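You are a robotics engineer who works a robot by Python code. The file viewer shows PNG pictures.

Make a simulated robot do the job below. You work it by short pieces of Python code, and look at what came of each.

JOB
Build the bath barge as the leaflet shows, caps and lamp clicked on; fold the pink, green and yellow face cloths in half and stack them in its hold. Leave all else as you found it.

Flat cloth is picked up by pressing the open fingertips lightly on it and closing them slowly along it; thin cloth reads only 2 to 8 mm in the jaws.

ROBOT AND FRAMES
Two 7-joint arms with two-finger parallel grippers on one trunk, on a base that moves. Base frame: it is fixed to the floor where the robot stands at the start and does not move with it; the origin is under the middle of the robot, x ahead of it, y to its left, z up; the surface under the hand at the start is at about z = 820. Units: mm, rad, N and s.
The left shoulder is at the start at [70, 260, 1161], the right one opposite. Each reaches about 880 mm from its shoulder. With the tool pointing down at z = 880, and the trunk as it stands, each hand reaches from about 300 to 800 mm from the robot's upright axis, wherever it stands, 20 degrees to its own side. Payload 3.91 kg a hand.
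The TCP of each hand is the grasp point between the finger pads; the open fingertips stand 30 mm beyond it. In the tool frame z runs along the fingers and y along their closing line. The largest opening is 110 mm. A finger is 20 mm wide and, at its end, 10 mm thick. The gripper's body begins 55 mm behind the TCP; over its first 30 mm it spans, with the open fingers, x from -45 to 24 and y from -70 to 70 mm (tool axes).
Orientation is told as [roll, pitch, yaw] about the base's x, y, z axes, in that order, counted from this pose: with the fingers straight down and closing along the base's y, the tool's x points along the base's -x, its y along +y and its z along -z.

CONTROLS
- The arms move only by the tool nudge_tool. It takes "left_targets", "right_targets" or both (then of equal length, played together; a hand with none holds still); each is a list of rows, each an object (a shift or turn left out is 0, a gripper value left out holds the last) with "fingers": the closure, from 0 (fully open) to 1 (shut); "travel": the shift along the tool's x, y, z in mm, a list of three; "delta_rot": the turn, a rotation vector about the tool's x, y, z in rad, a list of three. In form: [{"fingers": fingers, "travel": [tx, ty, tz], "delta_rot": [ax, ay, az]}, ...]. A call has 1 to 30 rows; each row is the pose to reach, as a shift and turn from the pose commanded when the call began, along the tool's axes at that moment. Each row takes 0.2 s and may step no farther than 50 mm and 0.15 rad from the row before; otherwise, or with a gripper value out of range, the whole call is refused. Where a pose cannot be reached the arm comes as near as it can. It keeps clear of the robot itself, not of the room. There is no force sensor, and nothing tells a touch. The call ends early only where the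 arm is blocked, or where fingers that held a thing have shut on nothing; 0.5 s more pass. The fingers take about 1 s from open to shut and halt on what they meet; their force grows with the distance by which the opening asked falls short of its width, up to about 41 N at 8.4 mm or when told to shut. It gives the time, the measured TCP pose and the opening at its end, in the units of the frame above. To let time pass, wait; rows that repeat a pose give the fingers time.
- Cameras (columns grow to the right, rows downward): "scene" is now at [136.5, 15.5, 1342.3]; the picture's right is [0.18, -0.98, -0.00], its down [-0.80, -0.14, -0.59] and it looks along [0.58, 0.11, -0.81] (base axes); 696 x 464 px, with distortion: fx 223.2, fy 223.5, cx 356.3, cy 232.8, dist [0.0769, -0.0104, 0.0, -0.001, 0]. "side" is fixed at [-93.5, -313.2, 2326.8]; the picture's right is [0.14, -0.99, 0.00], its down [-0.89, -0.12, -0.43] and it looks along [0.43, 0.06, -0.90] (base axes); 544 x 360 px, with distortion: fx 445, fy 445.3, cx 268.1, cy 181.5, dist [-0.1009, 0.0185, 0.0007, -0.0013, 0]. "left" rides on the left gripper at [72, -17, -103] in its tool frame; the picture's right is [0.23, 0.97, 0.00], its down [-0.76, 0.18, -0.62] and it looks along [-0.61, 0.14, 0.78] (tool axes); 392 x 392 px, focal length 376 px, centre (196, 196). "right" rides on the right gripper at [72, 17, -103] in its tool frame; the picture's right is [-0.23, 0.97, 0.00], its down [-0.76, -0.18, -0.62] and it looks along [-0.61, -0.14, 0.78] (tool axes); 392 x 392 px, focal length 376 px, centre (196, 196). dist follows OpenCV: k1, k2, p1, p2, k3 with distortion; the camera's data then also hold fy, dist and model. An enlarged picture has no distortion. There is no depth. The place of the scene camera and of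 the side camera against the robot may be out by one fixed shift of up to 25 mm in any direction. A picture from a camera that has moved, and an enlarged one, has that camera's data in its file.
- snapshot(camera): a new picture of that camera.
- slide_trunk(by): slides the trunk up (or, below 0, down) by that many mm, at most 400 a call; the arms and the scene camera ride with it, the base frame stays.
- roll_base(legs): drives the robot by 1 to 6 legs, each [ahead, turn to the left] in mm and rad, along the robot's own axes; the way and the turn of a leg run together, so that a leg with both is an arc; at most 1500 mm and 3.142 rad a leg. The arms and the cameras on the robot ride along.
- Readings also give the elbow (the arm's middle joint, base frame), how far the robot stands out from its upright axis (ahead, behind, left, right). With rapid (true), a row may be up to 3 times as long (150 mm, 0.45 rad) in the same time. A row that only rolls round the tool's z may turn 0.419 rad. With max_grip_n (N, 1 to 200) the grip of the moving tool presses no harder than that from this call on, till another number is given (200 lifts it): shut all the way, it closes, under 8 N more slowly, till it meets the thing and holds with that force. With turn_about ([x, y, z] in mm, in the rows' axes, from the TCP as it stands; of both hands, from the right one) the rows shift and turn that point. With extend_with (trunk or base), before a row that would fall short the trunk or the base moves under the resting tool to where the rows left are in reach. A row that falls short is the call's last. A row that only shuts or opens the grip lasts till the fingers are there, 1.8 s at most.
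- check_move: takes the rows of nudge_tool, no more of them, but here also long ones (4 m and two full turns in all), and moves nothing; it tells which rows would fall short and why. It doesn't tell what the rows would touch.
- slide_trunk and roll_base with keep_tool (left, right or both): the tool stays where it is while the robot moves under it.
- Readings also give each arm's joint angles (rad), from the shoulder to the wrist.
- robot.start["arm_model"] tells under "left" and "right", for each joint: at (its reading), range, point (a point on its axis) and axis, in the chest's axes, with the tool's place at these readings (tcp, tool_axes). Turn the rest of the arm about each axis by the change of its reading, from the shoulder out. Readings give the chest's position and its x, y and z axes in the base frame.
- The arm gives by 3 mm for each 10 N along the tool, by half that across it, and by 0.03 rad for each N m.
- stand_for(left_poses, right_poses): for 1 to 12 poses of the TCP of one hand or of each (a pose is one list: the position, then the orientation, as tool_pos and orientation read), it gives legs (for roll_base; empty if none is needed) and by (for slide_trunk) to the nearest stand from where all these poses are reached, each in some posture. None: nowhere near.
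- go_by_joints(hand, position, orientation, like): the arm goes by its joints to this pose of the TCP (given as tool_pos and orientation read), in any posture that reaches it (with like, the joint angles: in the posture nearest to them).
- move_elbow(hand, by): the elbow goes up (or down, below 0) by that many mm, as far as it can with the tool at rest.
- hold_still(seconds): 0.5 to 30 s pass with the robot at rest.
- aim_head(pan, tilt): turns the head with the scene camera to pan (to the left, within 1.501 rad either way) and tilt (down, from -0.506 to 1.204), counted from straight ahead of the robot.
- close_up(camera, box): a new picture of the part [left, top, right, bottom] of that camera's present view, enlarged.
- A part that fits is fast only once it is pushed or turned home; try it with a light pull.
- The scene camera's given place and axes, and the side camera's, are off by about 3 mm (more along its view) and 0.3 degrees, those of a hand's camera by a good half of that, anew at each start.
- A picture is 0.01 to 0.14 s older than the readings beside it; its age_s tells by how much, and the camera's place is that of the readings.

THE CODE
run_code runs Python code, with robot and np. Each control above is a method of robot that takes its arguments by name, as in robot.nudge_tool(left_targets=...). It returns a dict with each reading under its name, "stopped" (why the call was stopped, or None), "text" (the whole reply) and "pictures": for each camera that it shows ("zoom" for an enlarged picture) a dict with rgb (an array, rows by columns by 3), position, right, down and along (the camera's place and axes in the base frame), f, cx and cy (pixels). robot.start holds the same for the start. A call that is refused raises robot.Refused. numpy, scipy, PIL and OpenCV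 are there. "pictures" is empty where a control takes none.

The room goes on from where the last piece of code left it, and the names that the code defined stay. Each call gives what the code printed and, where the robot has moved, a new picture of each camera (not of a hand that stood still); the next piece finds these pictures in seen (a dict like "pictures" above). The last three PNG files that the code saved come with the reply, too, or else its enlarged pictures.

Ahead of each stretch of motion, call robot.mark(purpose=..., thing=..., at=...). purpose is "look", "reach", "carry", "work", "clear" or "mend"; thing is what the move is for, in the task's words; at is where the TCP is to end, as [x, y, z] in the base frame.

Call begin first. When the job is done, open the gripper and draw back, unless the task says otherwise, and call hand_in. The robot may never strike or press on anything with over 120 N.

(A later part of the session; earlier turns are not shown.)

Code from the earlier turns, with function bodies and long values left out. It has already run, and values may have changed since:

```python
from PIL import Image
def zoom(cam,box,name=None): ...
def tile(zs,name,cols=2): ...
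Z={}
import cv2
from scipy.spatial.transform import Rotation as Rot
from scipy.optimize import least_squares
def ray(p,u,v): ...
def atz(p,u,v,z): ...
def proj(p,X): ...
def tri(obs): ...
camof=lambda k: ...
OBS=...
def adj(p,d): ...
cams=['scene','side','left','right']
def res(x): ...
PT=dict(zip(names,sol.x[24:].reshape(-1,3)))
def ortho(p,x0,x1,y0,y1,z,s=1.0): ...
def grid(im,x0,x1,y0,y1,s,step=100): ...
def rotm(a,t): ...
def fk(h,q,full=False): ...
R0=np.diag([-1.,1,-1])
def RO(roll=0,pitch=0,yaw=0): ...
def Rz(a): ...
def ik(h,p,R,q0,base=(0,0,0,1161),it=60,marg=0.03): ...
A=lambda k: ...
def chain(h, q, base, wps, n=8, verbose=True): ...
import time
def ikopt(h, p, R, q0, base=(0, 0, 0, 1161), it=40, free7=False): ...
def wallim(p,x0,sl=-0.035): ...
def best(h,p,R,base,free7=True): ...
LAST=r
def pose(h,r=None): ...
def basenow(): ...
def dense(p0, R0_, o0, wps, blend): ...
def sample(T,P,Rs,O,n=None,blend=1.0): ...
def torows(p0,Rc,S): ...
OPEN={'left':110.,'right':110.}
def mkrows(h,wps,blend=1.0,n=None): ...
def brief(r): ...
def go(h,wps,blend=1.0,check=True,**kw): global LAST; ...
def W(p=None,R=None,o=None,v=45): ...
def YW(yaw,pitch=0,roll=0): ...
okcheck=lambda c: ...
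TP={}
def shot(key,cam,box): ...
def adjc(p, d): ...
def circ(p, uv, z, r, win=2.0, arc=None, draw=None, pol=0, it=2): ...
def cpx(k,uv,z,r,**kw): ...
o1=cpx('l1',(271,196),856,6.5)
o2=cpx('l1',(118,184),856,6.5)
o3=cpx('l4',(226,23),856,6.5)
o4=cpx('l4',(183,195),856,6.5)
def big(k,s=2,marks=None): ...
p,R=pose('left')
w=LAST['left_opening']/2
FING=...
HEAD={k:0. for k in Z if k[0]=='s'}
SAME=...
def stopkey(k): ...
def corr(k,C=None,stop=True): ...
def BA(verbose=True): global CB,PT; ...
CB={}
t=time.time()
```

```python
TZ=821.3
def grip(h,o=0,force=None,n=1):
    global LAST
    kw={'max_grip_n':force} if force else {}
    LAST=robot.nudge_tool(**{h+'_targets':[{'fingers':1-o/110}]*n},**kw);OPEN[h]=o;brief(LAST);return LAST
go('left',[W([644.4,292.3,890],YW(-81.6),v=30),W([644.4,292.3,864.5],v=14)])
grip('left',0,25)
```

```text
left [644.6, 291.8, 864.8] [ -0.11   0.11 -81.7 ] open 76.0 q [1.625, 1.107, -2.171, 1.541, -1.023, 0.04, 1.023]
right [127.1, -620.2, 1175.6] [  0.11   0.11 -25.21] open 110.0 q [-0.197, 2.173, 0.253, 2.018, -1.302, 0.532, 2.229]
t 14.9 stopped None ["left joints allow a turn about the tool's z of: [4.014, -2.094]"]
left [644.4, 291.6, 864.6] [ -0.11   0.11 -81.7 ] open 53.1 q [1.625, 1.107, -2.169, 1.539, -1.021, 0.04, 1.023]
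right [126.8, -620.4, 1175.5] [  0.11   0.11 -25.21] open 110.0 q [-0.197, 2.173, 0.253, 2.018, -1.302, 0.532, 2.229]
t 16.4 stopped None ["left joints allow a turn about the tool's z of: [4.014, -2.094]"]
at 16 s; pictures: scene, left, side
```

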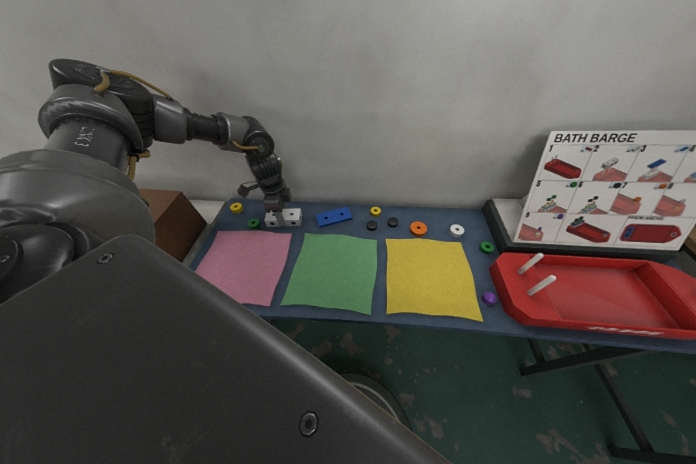

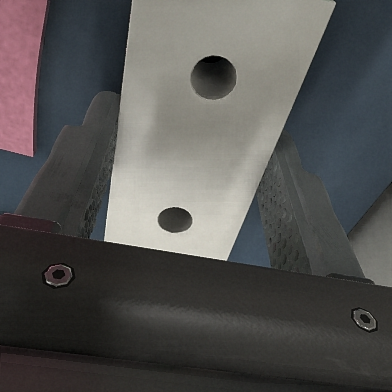

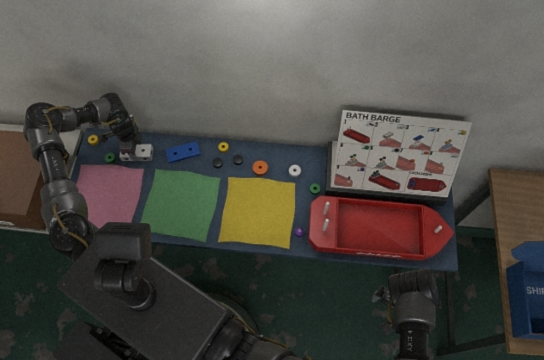

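```python
def intool(h,X,pr=None):
    p,R=pr or pose(h);return R.T@(np.array(X)-p)
def mcirc(k,X,r,**kw):
    # measure the circle near world point X in picture k (calibrated)
    p=corr(k,stop=False);c,rr,px,e=circ(p,proj(p,X),X[2],r,**kw);return c,rr,px,e
shot('l5','left',[95,35,305,245])
CH=[]
for n in('cabL','cabR'):
    c,rr,px,e=mcirc('l5',PT[n],7.0);print(c,rr,e,intool('left',c));CH.append(intool('left',c))
print(np.linalg.norm(CH[0]-CH[1]))
robot.mark(purpose='carry',thing='white cabin',at=[454,-439,914])
go('left',[W([642,290,915],v=25),W([560,120,1030],YW(-120)),W([535,-60,1045],YW(-153))],blend=2)
Z['sx']=zoom('scene',[330,130,470,250]);Z['dx']=zoom('side',[190,120,300,215]);tile([Z['sx'],Z['dx']],'a.png')
```

```text
[639.58 322.09 854.39] 6.948423992204995 0.0646858839477158 [30.84 -0.35 10.27]
[648.18 262.53 854.32] 6.999750665415596 0.05742028305748903 [-29.33  -0.43  10.22]
60.17679560413071
left [534.1, -60.1, 1045.5] [   0.23    0.23 -153.21] open 53.1 q [1.948, 0.393, -1.998, 1.862, -1.21, 0.25, 0.777]
right [126.8, -620.5, 1175.5] [  0.11   0.11 -25.21] open 110.0 q [-0.201, 2.169, 0.253, 2.019, -1.299, 0.527, 2.232]
t 19.8 stopped None ["left joints allow a turn about the tool's z of: [3.84, -2.269]"]
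at 20 s; pictures: scene, left, side, a.png
```

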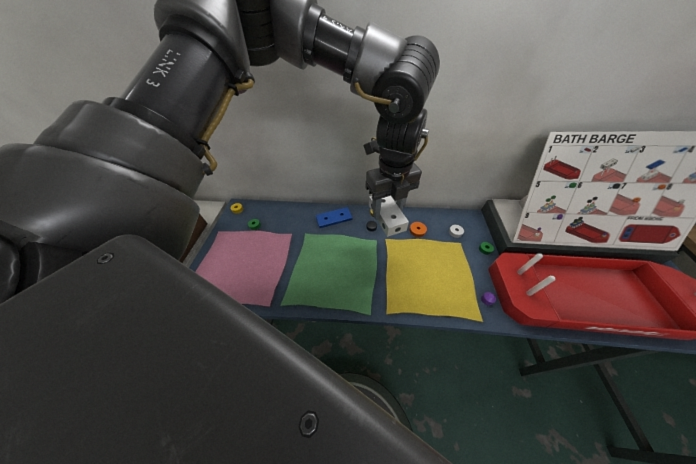

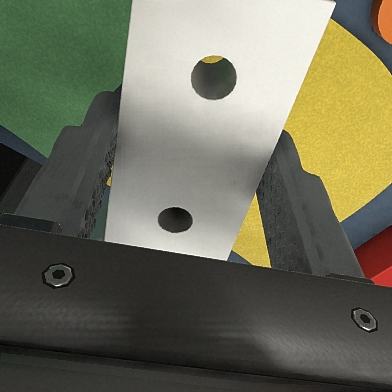

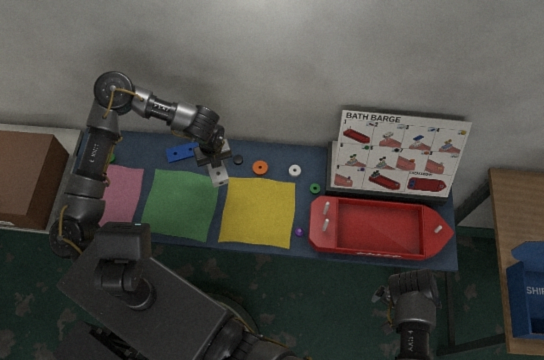

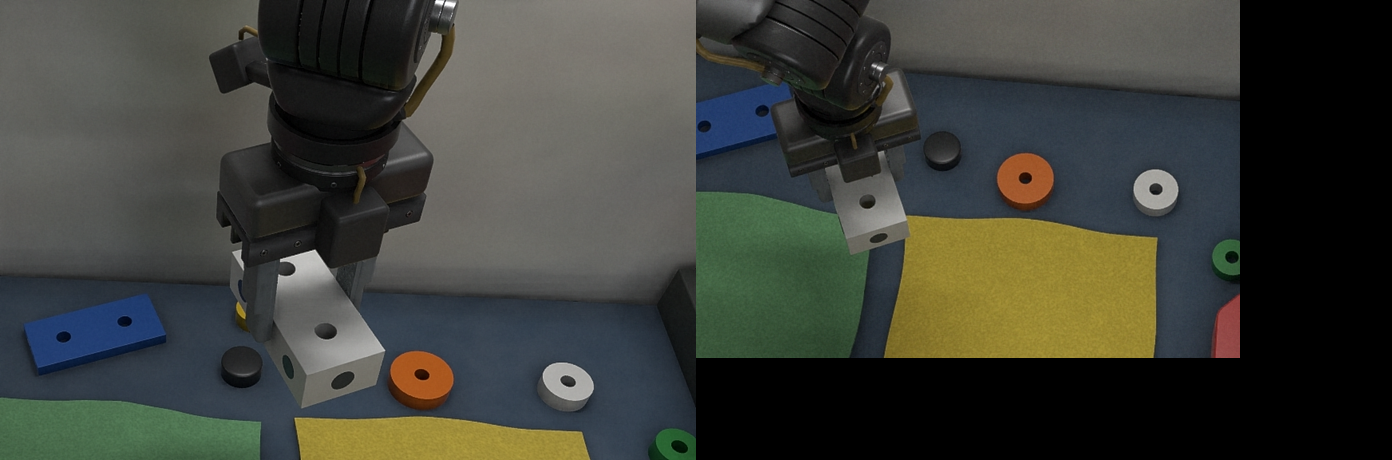

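```python
go('left',[W([535,-90,1045],YW(-186))])
Z['sx']=zoom('scene',[370,170,450,250]);Z['dx']=zoom('side',[200,135,260,195]);tile([Z['sx'],big('dx',2)],'a.png')
```

```text
left [535.2, -90.1, 1044.8] [ -0.11   0.   174.41] open 53.1 q [1.963, 0.302, -2.047, 1.777, -1.152, 0.297, 0.218]
right [126.9, -620.4, 1175.5] [  0.11   0.11 -25.21] open 110.0 q [-0.202, 2.169, 0.253, 2.021, -1.299, 0.525, 2.232]
t 21.4 stopped None ["left joints allow a turn about the tool's z of: [3.316, -2.793]"]
at 21 s; pictures: scene, left, side
```

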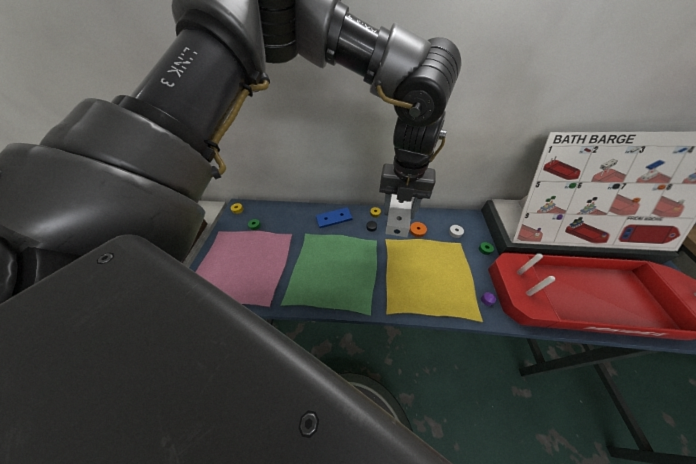

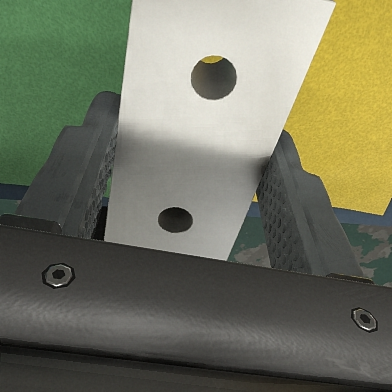

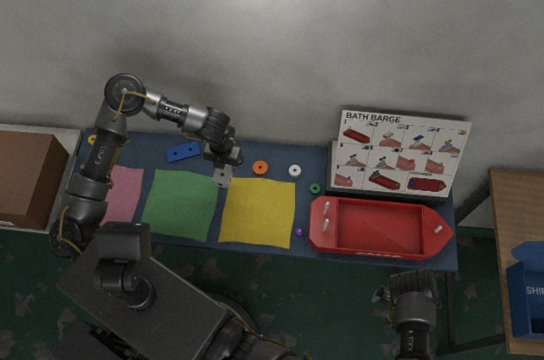

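```python
Z['dx']=zoom('side',[200,150,260,195]);Image.fromarray(big('dx',2)).save('a.png')
```

```text
at 21 s; pictures: a.png
```

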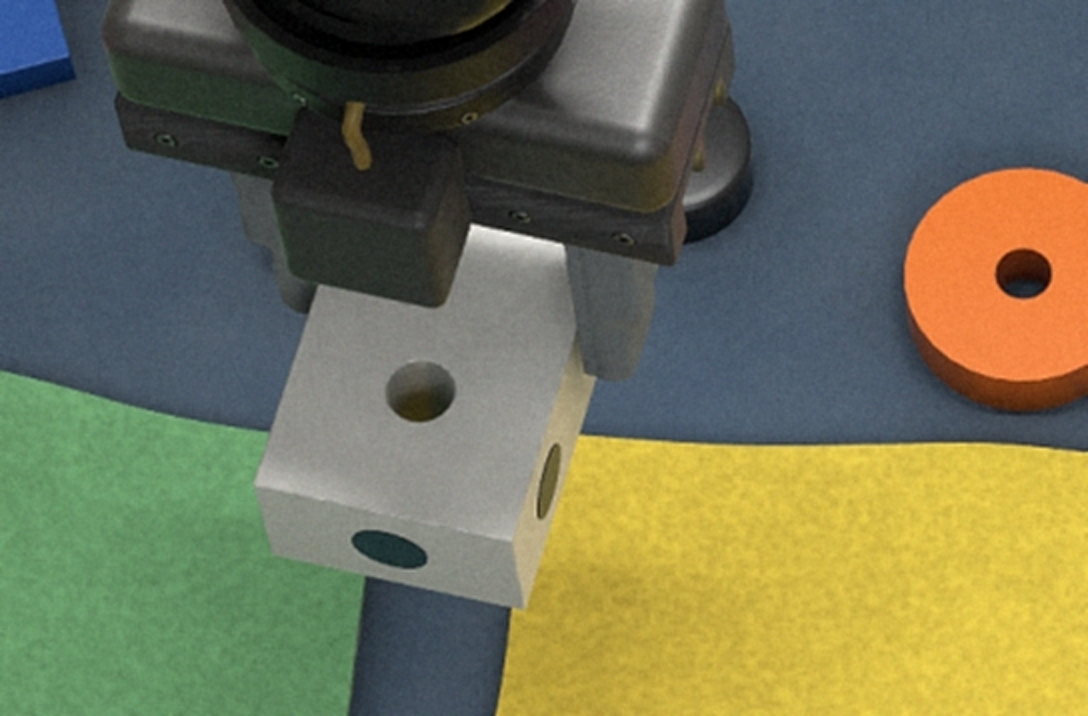

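```python
LAST=robot.roll_base(legs=[[0,-0.43],[80,0]]);print(LAST['text'])
```

```text
time: 24.5
left_tool_pos: [497.0, -363.9, 1046.4]
left_orientation: [0.0, 0.002, 2.604]
left_opening: 53.1
left_joint angles: [1.963, 0.305, -2.047, 1.778, -1.152, 0.295, 0.211]
left_elbow: [585.0, -157.0, 1391.0]
right_tool_pos: [-96.5, -674.4, 1176.9]
right_orientation: [0.002, -0.002, -0.873]
right_opening: 110.0
right_joint angles: [-0.202, 2.169, 0.251, 2.021, -1.297, 0.525, 2.232]
right_elbow: [-293.0, -536.0, 1472.0]
trunk travel left (down, up): [-773.0, 167.0]
robot x, y, heading: [47.5, -65.3, -0.871]
stands out: [610.0, 280.0, 420.0, 650.0]
chest position: [48.6, -57.9, 1262.4]
chest axes: [[0.642, -0.7667, 0.0029], [0.7667, 0.642, -0.0002], [-0.0017, 0.0024, 1.0]]
head pan, tilt: [0.548, 0.899]
at 24 s; pictures: scene, right, left, side
```

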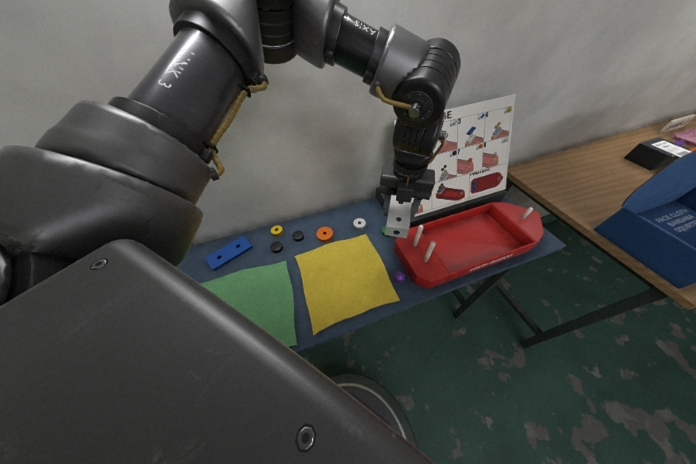

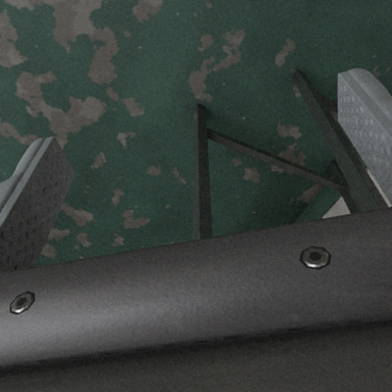

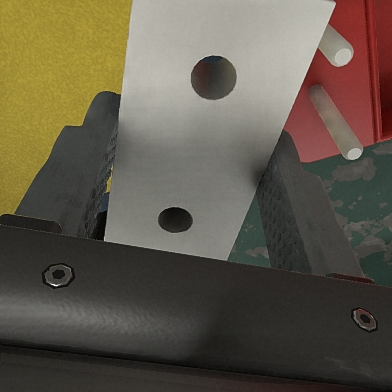

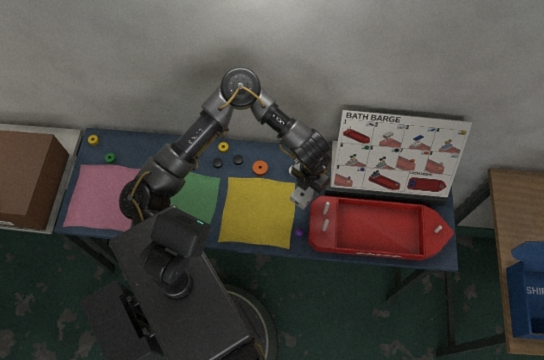

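```python
shot('l6','left',[305,20,385,100]);shot('l7','left',[310,110,390,190])
def sshot(key,box):
    Z[key]=zoom('scene',box);HEAD[key]=basenow()[2];return Z[key]
sshot('s11',[365,190,481,290]);sshot('s12',[250,195,380,275]);sshot('s13',[460,180,576,270])
ims=[]
for k,n in(('l6','pegF'),('l7','pegN')):
    print(proj(corr(k,stop=False),PT[n]));ims.append(big(k,2,[proj(corr(k,stop=False),PT[n])]))
tile(ims,'a.png');tile([Z['s11'],Z['s12'],Z['s13']],'b.png')
for k in('s11','s12','s13'):
    print(k,{n:proj(corr(k),PT[n]).round(1) for n in ('pegF','pegN','pegB','lamp','y2','or','wh','g2','k1','k2') if (0<proj(corr(k),PT[n])).all() and (proj(corr(k),PT[n])<[696,460]).all()})
```

```text
[169.68 203.07]
[203.09 227.17]
s11 {'pegF': array([345.9, 163.8]), 'pegN': array([401. , 237.5]), 'lamp': array([249.3, 381.3]), 'wh': array([ 62.2, 146.8]), 'g2': array([191.2, 180.2])}
s12 {'y2': array([141.1, 196.3]), 'or': array([398. , 214.9]), 'wh': array([587.2, 159.1]), 'k1': array([139.5, 283.1]), 'k2': array([254.6, 223.9])}
s13 {'pegB': array([419.9, 143.5])}
at 24 s; pictures: a.png, b.png
```

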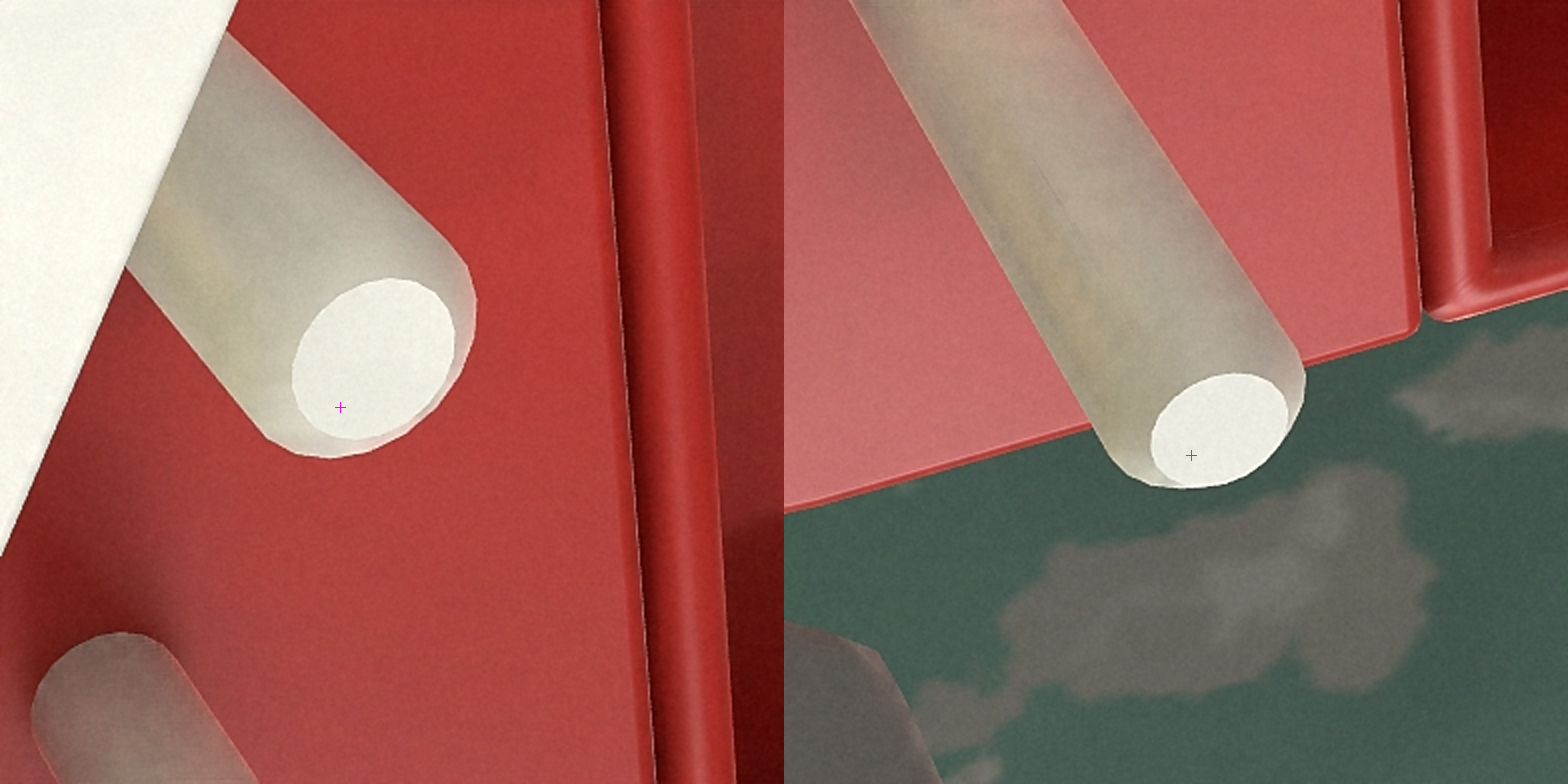

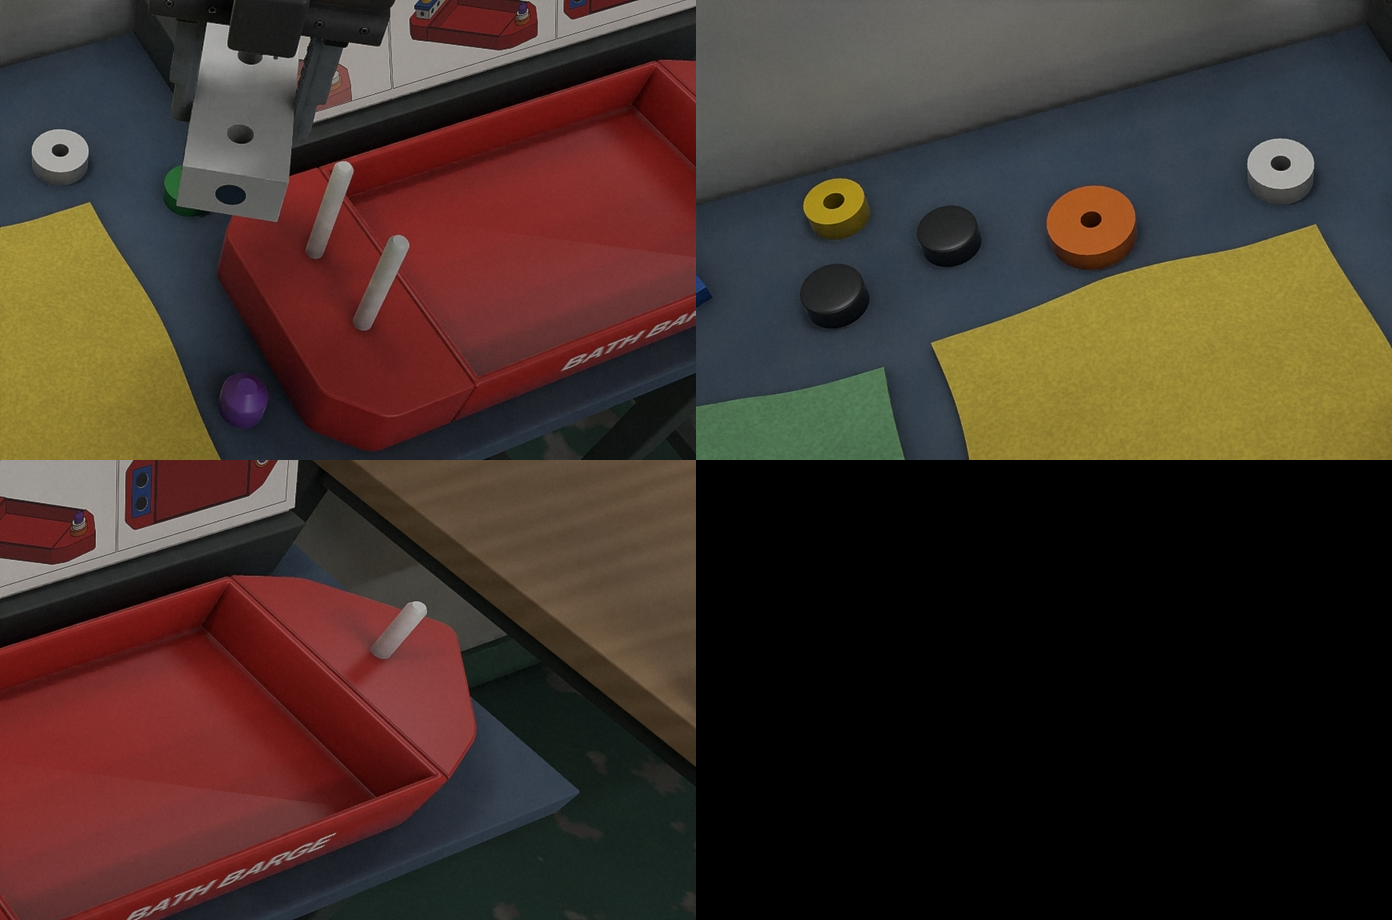

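```python
ob=[]
for k,uv,n in(('l6',(186.5,179),'pegF'),('l7',(217.5,214.5),'pegN')):
    c,rr,px,e=circ(corr(k,stop=False),uv,958.8,4.0,win=0.8,pol=-1);print(c,rr,px,e);OBS[n].append((k,px[0],px[1]))
OBS['pegF'].append(('s11',343,166));OBS['pegN'].append(('s11',399,239.5));OBS['lamp'].append(('s11',246,384));OBS['wh']+=[('s11',60,150),('s12',584.5,162.5)]
OBS['y2'].append(('s12',137.5,200.5));OBS['or'].append(('s12',394.5,219));OBS['pegB'].append(('s13',419,145.5))
OBS['cabL'].append(('l5',*mcirc('l5',PT['cabL'],7.0)[2])) if False else None
BA(False);BA(False);BA()
for n in PT: print(n,PT[n])
for k,n in(('l6','pegF'),('l7','pegN')):
    o=[o for o in OBS[n] if o[0]==k][0];print(n,atz(corr(k,stop=False),o[1],o[2],PT[n][2]))
```

```text
[ 485.76 -439.22  958.8 ] 4.059367936057517 [186.48 179.91] 0.04884684566746689
[ 425.28 -441.65  958.8 ] 4.046319156203189 [217.18 215.  ] 0.02697007765218462
scene [ 3.71  4.71 -1.56] [-0.15  0.41  0.21]
side [ 2.67 10.44  6.4 ] [-0.22  0.06 -0.17]
left [ 1.08 -0.92  2.22] [-0.14  0.09  0.  ]
right [-0.73  0.86  1.33] [-0.24 -0.01  0.32]
shift [-0.14 -3.22 -5.14] []
fing [-0.24  0.87] []
('left', np.float64(502.0), np.float64(257.0), np.float64(1173.0)) [-0.1   0.25  0.11] [ 0.01 -0.    0.01]
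('left', np.float64(568.0), np.float64(-387.0), np.float64(1150.0)) [-0.17  0.43 -0.18] [ 0.02 -0.   -0.01]
('left', np.float64(614.0), np.float64(359.0), np.float64(1048.0)) [ 0.4  -0.19  0.14] [-0.01 -0.02  0.01]
('right', np.float64(306.0), np.float64(-490.0), np.float64(1180.0)) [ 0.14 -0.11 -0.05] [ 0.01 -0.03 -0.02]
('scene', np.float64(81.0), np.float64(-93.0), np.float64(1356.0)) [0.05 0.   0.18] [-0.04 -0.01 -0.05]
('scene', np.float64(136.0), np.float64(-11.0), np.float64(1448.0)) [-0.07  0.02 -0.2 ] [-0.01  0.05  0.03]
('scene', np.float64(136.0), np.float64(16.0), np.float64(1342.0)) [-0.56  0.07  0.07] [0.   0.09 0.05]
('scene', np.float64(167.0), np.float64(-125.0), np.float64(1448.0)) [ 0.29 -0.47 -0.07] [-0.03 -0.08 -0.05]
rms 0.6714705080446935
  outlier d2 rNL 2.7
cabL [640.67 321.54 853.63]
cabR [649.45 262.18 853.55]
cFL [663.08 353.34 853.39]
cFR [680.2  238.44 853.26]
cNR [627.12 230.6  853.29]
cNL [610.16 344.59 853.54]
cNLb [609.76 345.35 820.7 ]
cNRb [627.31 230.61 820.38]
g1 [611.3  390.03 835.59]
pegF [ 485.18 -438.34  957.86]
pegN [ 424.95 -440.72  957.96]
g2 [ 590.9  -397.33  835.69]
lamp [ 416.5  -358.41  848.83]
y1 [679.96 481.31 835.62]
y2 [716.73 -32.94 835.58]
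roofL [663.7  144.84 831.39]
roofR [689.58  90.39 831.11]
rFL [676.12 185.73 830.85]
rNL [623.98 161.54 831.23]
rFR [728.59  73.56 831.08]
rNR [676.37  49.19 831.  ]
or [ 648.63 -185.81  835.4 ]
wh [ 653.73 -315.81  836.08]
k1 [648.94 -23.53 833.83]
k2 [672.4  -98.07 833.57]
pegB [ 468.34 -828.63  915.66]
pegF [ 485.29 -438.9   957.86]
pegN [ 424.96 -441.3   957.96]
at 24 s; pictures: none, as the robot has not moved
```

```python
TZ=820.5
PEG={'F':np.array([485.3,-438.8,957.9]),'N':np.array([425.0,-441.2,957.9])}
p6=corr('l6',stop=False)
for z in (868,870,872): print(z,circ(p6,proj(p6,[*PEG['N'][:2],z]),z,6.0,win=1.5,arc=(-40,110))[:2])
CH=[]
for n in('cabL','cabR'):
    c,rr,px,e=mcirc('l5',PT[n],7.0);CH.append(intool('left',c,TP['l5']))
print(CH)
shot('l8','left',[95,35,305,245]);p,R=pose('left')
for x in CH: c,rr,px,e=mcirc('l8',p+R@x,7.0);print(intool('left',c),rr)
def twohole(CH,order=('F','N')):
    a=PEG[order[0]]-PEG[order[1]];b=R0@(CH[0]-CH[1])
    yaw=np.arctan2(a[1],a[0])-np.arctan2(b[1],b[0]);R=RO(yaw=yaw)
    m=(PEG['F']+PEG['N'])/2-R@((CH[0]+CH[1])/2)
    return m[:2],R,np.degrees(yaw)
xy,Rp,yw=twohole(CH);print(xy,yw)
go('left',[W([*xy,1030],Rp,v=30),W([*xy,1009],v=12)])
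sshot('s14',[375,190,475,280]);Z['dx']=zoom('side',[295,180,365,240]);tile([big('s14',1),big('dx',1)],'a.png')
```

```text
868 (array([ 425.16, -441.18,  868.  ]), np.float64(6.037412332031155))
870 (array([ 426.18, -440.79,  870.  ]), np.float64(5.994518981904892))
872 (array([ 427.13, -440.43,  872.  ]), np.float64(5.98539821873495))
[array([30.38, -0.25, 11.03]), array([-29.68,  -0.32,  10.99])]
[31.27 -0.24 11.03] 6.93562858097541
[-28.68  -0.22  10.99] 6.961182532738807
[ 454.81 -440.3 ] -177.6559065266437
left [456.2, -442.9, 1007.4] [   0.11   -0.29 -177.62] open 53.1 q [1.815, 0.094, -1.977, 1.48, -1.204, 0.278, 0.731]
right [-94.8, -677.5, 1175.1] [  0.11   0.11 -50.02] open 110.0 q [-0.202, 2.169, 0.251, 2.021, -1.297, 0.525, 2.232]
t 26.4 stopped None ["left joints allow a turn about the tool's z of: [4.014, -2.269]"]
at 26 s; pictures: scene, right, left, side, a.png
```

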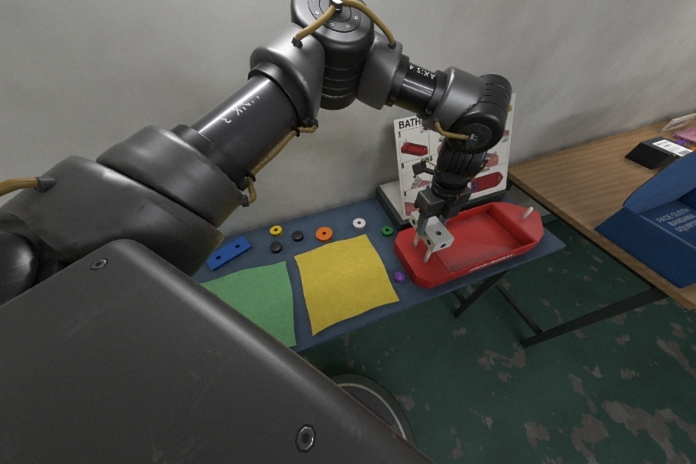

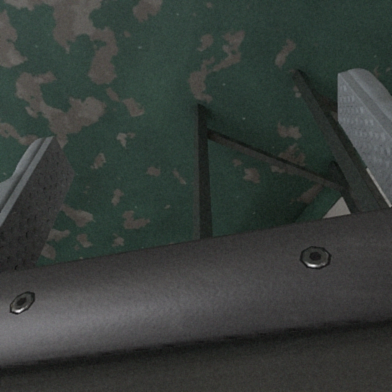

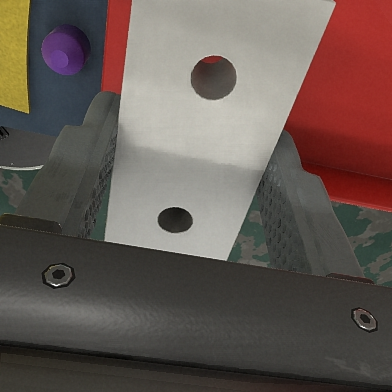

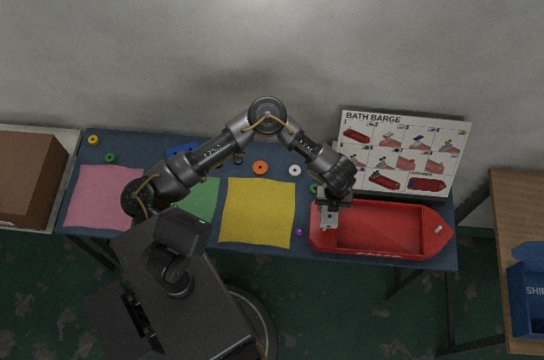

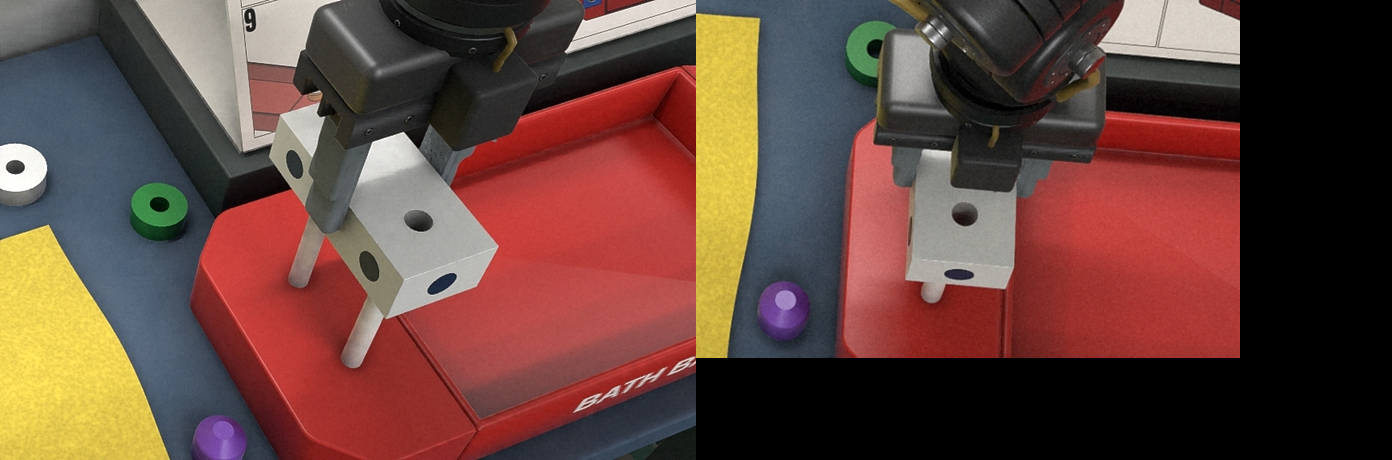

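```python
r=robot.snapshot(camera='left');print(r.keys());print(r['text'])
def fresh():
    global LAST
    r=robot.hold_still(seconds=0.5);LAST=r;return r
def camtool(h,pic):
    # tool pose from a hand picture's camera data
    M=np.array([pic['right'],pic['down'],pic['along']]).T
    R=M@CT[h][1].T;return np.array(pic['position'])-R@CT[h][0],R
CT={}
for h in('left','right'):
    pic=robot.start['pictures'][h];p,R=pose(h,robot.start);CT[h]=(R.T@(pic['position']-p),R.T@np.array([pic['right'],pic['down'],pic['along']]).T)
print(CT)
for k in('l5','l6','l7','l8'):
    p,R=camtool('left',Z[k]);print(k,p,np.degrees(Rot.from_matrix(R@R0.T).as_euler('xyz')),TP[k][0])
p,R=camtool('left',r['pictures']['left']);print(p,np.degrees(Rot.from_matrix(R@R0.T).as_euler('xyz')))
print('holes world',[p+R@x for x in CH])
ps=corr('s14',stop=False);print('scene sees near hole',circ(ps,(419,220),(p+R@CH[1])[2],7.0)[:2])
ps11=corr('s11',stop=False);print('scene saw near peg',atz(ps11,399,239.5,957.9))
shot('l9','left',[25,10,105,90]);Image.fromarray(big('l9',2,[proj(corr('l9',stop=False),PT['lamp'])])).save('a.png')
```

```text
dict_keys(['stopped', 'text', 'taken', 'pictures'])
taken
{'left': (array([  72.2 ,  -17.19, -103.13]), array([[ 0.23, -0.76, -0.61],
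       [ 0.97,  0.18,  0.14],
       [ 0.  , -0.62,  0.78]])), 'right': (array([  72.9,   17.7, -104. ]), array([[-0.23, -0.76, -0.61],
       [ 0.97, -0.18, -0.14],
       [-0.  , -0.62,  0.78]]))}
l5 [644.87 291.53 864.61] [  0.01   0.12 -81.74] [644.4 291.6 864.6]
l6 [ 497.38 -364.67 1046.32] [  0.03   0.2  149.14] [ 497.  -363.9 1046.4]
l7 [ 497.38 -364.67 1046.32] [  0.03   0.2  149.14] [ 497.  -363.9 1046.4]
l8 [ 497.38 -364.67 1046.32] [  0.03   0.2  149.14] [ 497.  -363.9 1046.4]
[ 456.87 -443.39 1007.24] [   0.16   -0.18 -177.61]
holes world [array([ 487.18, -441.9 ,  996.12]), array([ 427.18, -444.34,  996.34])]
scene sees near hole (array([ 424.31, -443.23,  996.34]), np.float64(6.899289543983506))
scene saw near peg [ 424.33 -440.06  957.9 ]
at 26 s; pictures: a.png
```

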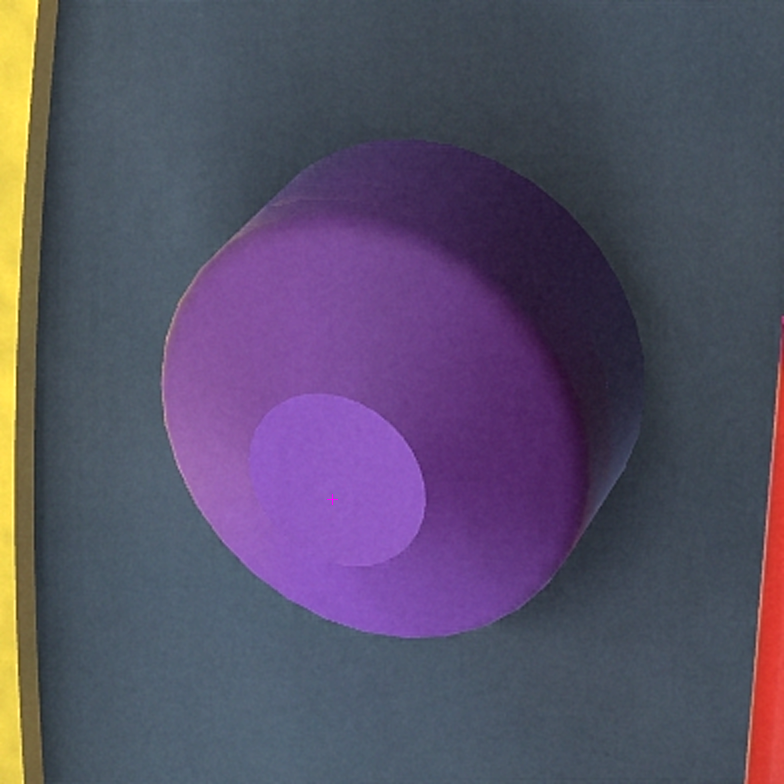

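```python
for n,uv,r_ in(('g2',(159,204),7),('wh',(15,167),7),('lamp',(221,429),6)):
    c=circ(ps,uv,PT[n][2],r_,win=1.5)[0];print(n,c-PT[n])
print('lamp by hand cam',atz(corr('l9',stop=False),168.5,239.5,PT['lamp'][2])-PT['lamp'])
dr=Z['s14']['rgb'].copy()
for n,uv in(('N',(353,361)),('F',(299,280))):
    c=circ(ps,uv,867.8,6.0,win=1.5,arc=(60,210),draw=dr);print(n,c[0]-PEG[n],c[1])
Image.fromarray(cv2.resize(dr[150:400,240:520],None,fx=3,fy=3)).save('a.png')
```

```text
g2 [-1.85  0.93  0.  ]
wh [-1.71  1.11  0.  ]
lamp [-2.03  1.09  0.  ]
lamp by hand cam [ 1.51 -0.25  0.  ]
N [ -0.94   0.25 -90.1 ] 6.192461026818724
F [ -0.82   0.34 -90.1 ] 6.211587769072866
at 26 s; pictures: a.png
```

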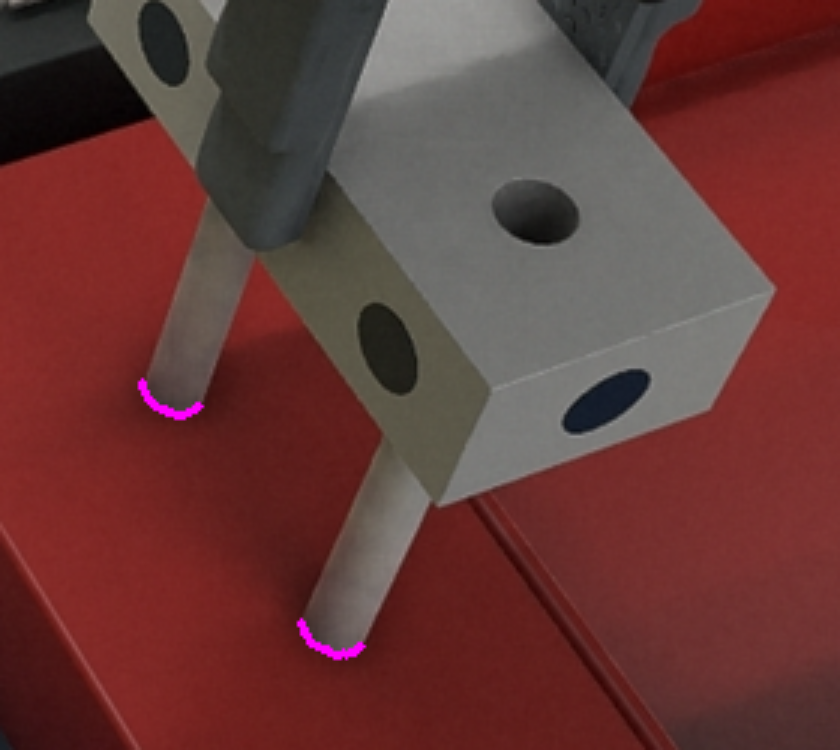

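```python
go('left',[W([455.5,-440.5,1005],Rp,v=3),W([455.5,-440.5,992],v=5)])
shot('l8','left',[95,35,305,245]);p,R=camtool('left',Z['l8'])
for x in CH: c,rr,px,e=mcirc('l8',p+R@x,7.0);print(intool('left',c,(p,R)),rr)
sshot('s15',[375,190,475,280]);tile([big('s15',1),big('l8',1)],'a.png')
```

```text
left [455.8, -440.2, 991.5] [  -0.17    0.4  -177.62] open 53.1 q [1.789, 0.087, -1.99, 1.478, -1.199, 0.25, 0.737]
right [-94.9, -677.1, 1175.3] [  0.11   0.11 -50.02] open 110.0 q [-0.202, 2.169, 0.251, 2.021, -1.297, 0.525, 2.232]
t 27.9 stopped None ["left joints allow a turn about the tool's z of: [4.014, -2.269]"]
[30.51 -0.73 11.03] 6.943166083694253
[-29.65  -0.7   10.99] 7.045211222059205
at 28 s; pictures: scene, left, side, a.png
```

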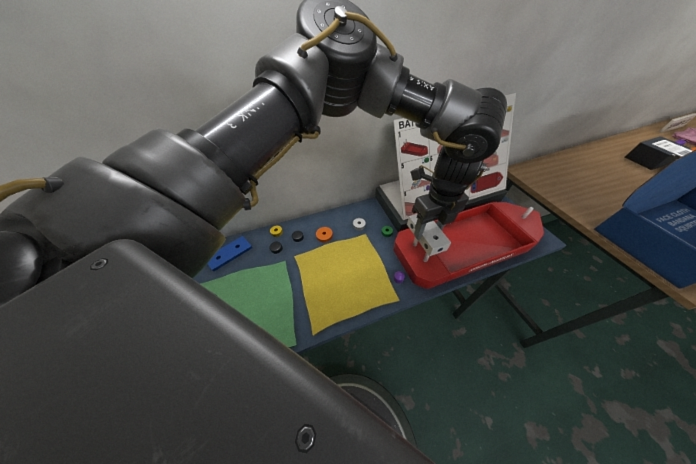

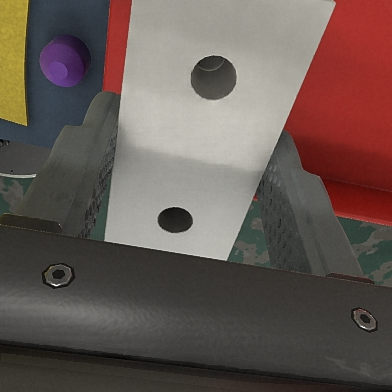

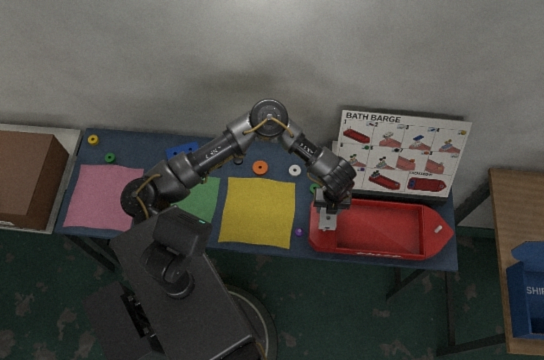

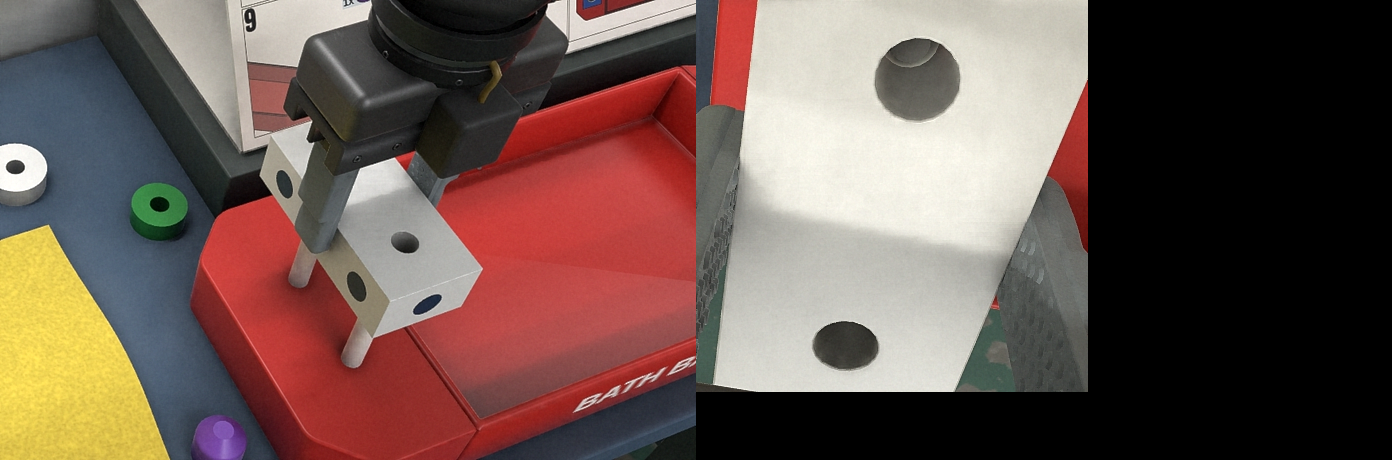

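```python
def meas(h,r=None):
    r=r or LAST
    return np.array(r[h+'_tool_pos'],float),RO(*r[h+'_orientation'])
CMD={'left':(np.array([455.7,-440.3,991.7]),YW(-177.62,0.3,-0.1)),'right':meas('right')}
def pose(h,r=None): return meas(h,r) if r else CMD[h]
def upd(h,p,R,al):
    pm,Rm=meas(h);dv=Rot.from_matrix(Rm@R.T).as_rotvec()
    if np.linalg.norm(pm-p)>6 and al>0: print('!! off the command by',pm-p);al=1 if LAST['stopped'] or 'short' in LAST['text'] else al
    CMD[h]=(p+al*(pm-p),Rot.from_rotvec(al*dv).as_matrix()@R)
def brief(r,hs=('left','right')):
    for h in hs:
        print(h,r[h+'_tool_pos'],np.degrees(r[h+'_orientation']).round(2),'open',r[h+'_opening'],'q',r[h+'_joint angles'])
    ex=[l for l in r['text'].split('\n') if not l.startswith(('left_','right_','trunk','robot x','stands','chest','head','time','left joints','right joints'))]
    print('  t',r['time'],'stopped',r['stopped'],ex)
def go(h,wps,blend=1.0,check=True,al=0.35,**kw):
    global LAST
    rows,o,S=mkrows(h,wps,blend)
    assert len(rows)<=30,len(rows)
    if check:
        c=robot.check_move(**{h+'_targets':rows})
        if check=='only': print(len(rows),c['text']);return c
        if not okcheck(c): print('NOT RUN',c['text']);raise RuntimeError('check')
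    LAST=robot.nudge_tool(**{h+'_targets':rows},**kw);OPEN[h]=o;brief(LAST,(h,));upd(h,S[-1][0],S[-1][1],al);return LAST
def grip(h,o=0,force=None,n=1):
    global LAST
    kw={'max_grip_n':force} if force else {}
    LAST=robot.nudge_tool(**{h+'_targets':[{'fingers':1-o/110}]*n},**kw);OPEN[h]=o;brief(LAST,(h,));return LAST
def shot(key,cam,box):
    Z[key]=zoom(cam,box)
    if cam in('left','right'): TP[key]=camtool(cam,Z[key])
    return Z[key]
CT['left']=(np.array([72.,-17,-103]),CT['left'][1]);CT['right']=(np.array([72.,17,-103]),CT['right'][1])
go('left',[W([455.6,-440.4,925],Rp,v=18),W([455.6,-440.4,912.2],v=6)])
sshot('s15',[375,200,475,290]);shot('l8','left',[95,35,305,245]);tile([big('s15',1),big('l8',1)],'a.png')
```

```text
left [455.5, -440.1, 914.6] [  -0.11   -0.23 -177.62] open 53.1 q [1.656, 0.063, -2.065, 1.403, -1.1, 0.168, 0.702]
  t 29.5 stopped None []
at 30 s; pictures: scene, left, side, a.png
```

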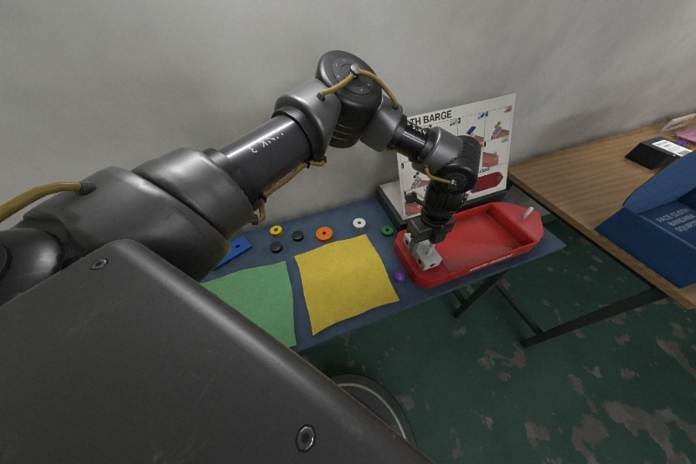

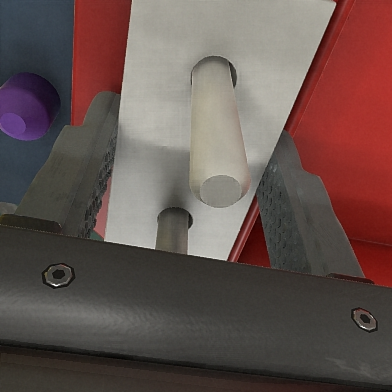

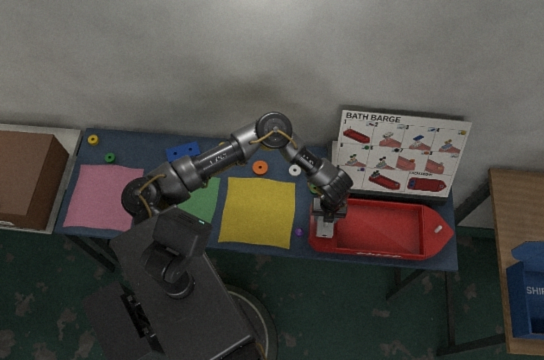

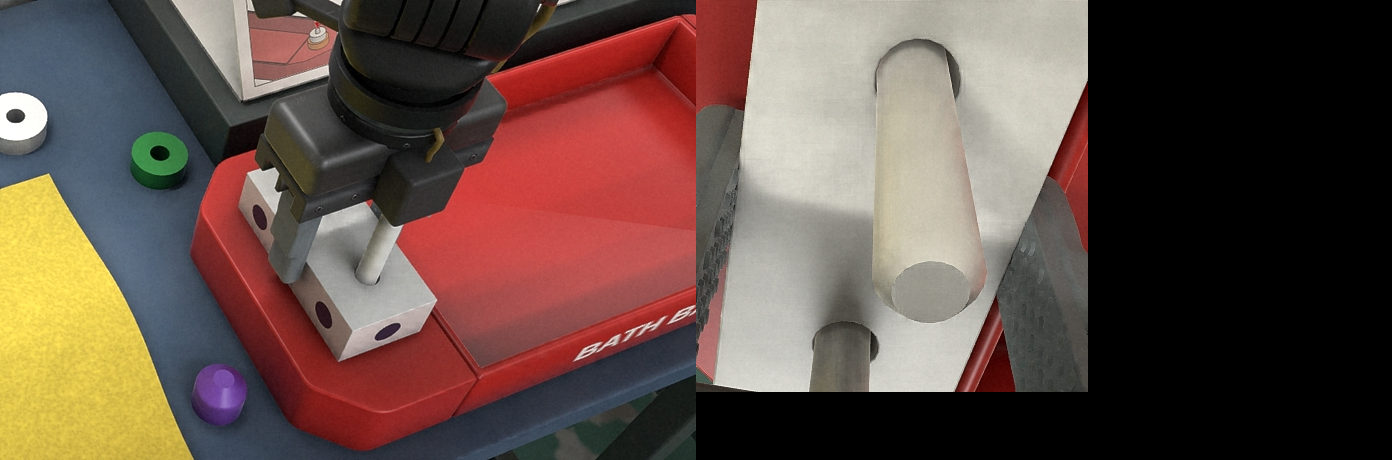

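```python
pl=corr('l8',stop=False);p,R=TP['l8']
for z in(956,958,960):
    c,rr,px,e=circ(pl,(235,291),z,4.0,win=0.7);print(z,c,rr,intool('left',c,(p,R)))
CMD['left']=(np.array([455.6,-440.3,912.4]),CMD['left'][1])
def wallgap(h,q=None):
    q=np.array(LAST[h+'_joint angles']) if q is None else q
    P,Q,pts,axs=fk(h,q,True);c=np.array(LAST['chest position']);B=np.array(LAST['chest axes']).T
    pts=pts@B.T+c;P=B@P+c;Q=B@Q
    g=lambda X:762-0.035*X[...,1]-X[...,0]
    body=np.array([P+Q@[x,y,-55] for x,y in((24,60),(24,-60),(-24,60),(-24,-60),(-45,18),(-45,-18))])
    return dict(j5=round(g(pts[4])-62),j6=round(g(pts[5])-58),body=round(g(body).min()),cam=round(g(P+Q@CT[h][0])-25),elbow=round(g(pts[3])-60))
robot.mark(purpose='clear',thing='white cabin',at=[455.6,-440.3,1010])
grip('left',74)
go('left',[W([455.6,-440.3,1010],v=35)])
robot.mark(purpose='reach',thing='blue roof',at=[672,127,852.5])
go('left',[W([490,-350,1025],YW(-160)),W([630,60,985],YW(-75),78),W([655,122,915],YW(-64.6),v=30)],blend=2)
print(wallgap('left'))
```

```text
956 [ 483.83 -439.24  956.  ] 4.222139982441755 [ 27.44  -0.28 -41.35]
958 [ 485.3  -438.66  958.  ] 4.080021476448278 [ 28.93  -0.8  -43.35]
960 [ 486.77 -438.08  960.  ] 3.9403615228412607 [ 30.42  -1.32 -45.35]
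left [455.3, -440.2, 912.3] [  -0.11   -0.23 -177.62] open 74.1 q [1.653, 0.063, -2.066, 1.401, -1.098, 0.164, 0.702]
  t 30.3 stopped None []
left [455.7, -440.3, 1010.5] [  -0.11   -0.23 -177.62] open 74.1 q [1.829, 0.094, -1.99, 1.492, -1.196, 0.29, 0.744]
  t 31.5 stopped None []
NOT RUN left hand would fall short: row 14, 15, 16, 17, 18, 19 (row 14: joint 3, 5 at its end (1 is at the shoulder); short by 11.0 mm and 0.035 rad; another posture of the arm reaches the last pose; with extend_with the robot looks for a place from which the rows are in reach)
Traceback (most recent call last):
  File "code34", line 16, in <module>
    go('left',[W([490,-350,1025],YW(-160)),W([630,60,985],YW(-75),78),W([655,122,915],YW(-64.6),v=30)],blend=2)
    ~~^^^^^^^^^^^^^^^^^^^^^^^^^^^^^^^^^^^^^^^^^^^^^^^^^^^^^^^^^^^^^^^^^^^^^^^^^^^^^^^^^^^^^^^^^^^^^^^^^^^^^^^^^
  File "code33", line 22, in go
    if not okcheck(c): print('NOT RUN',c['text']);raise RuntimeError('check')
                                                  ^^^^^^^^^^^^^^^^^^^^^^^^^^^
RuntimeError: check
at 32 s; pictures: scene, left, side
```

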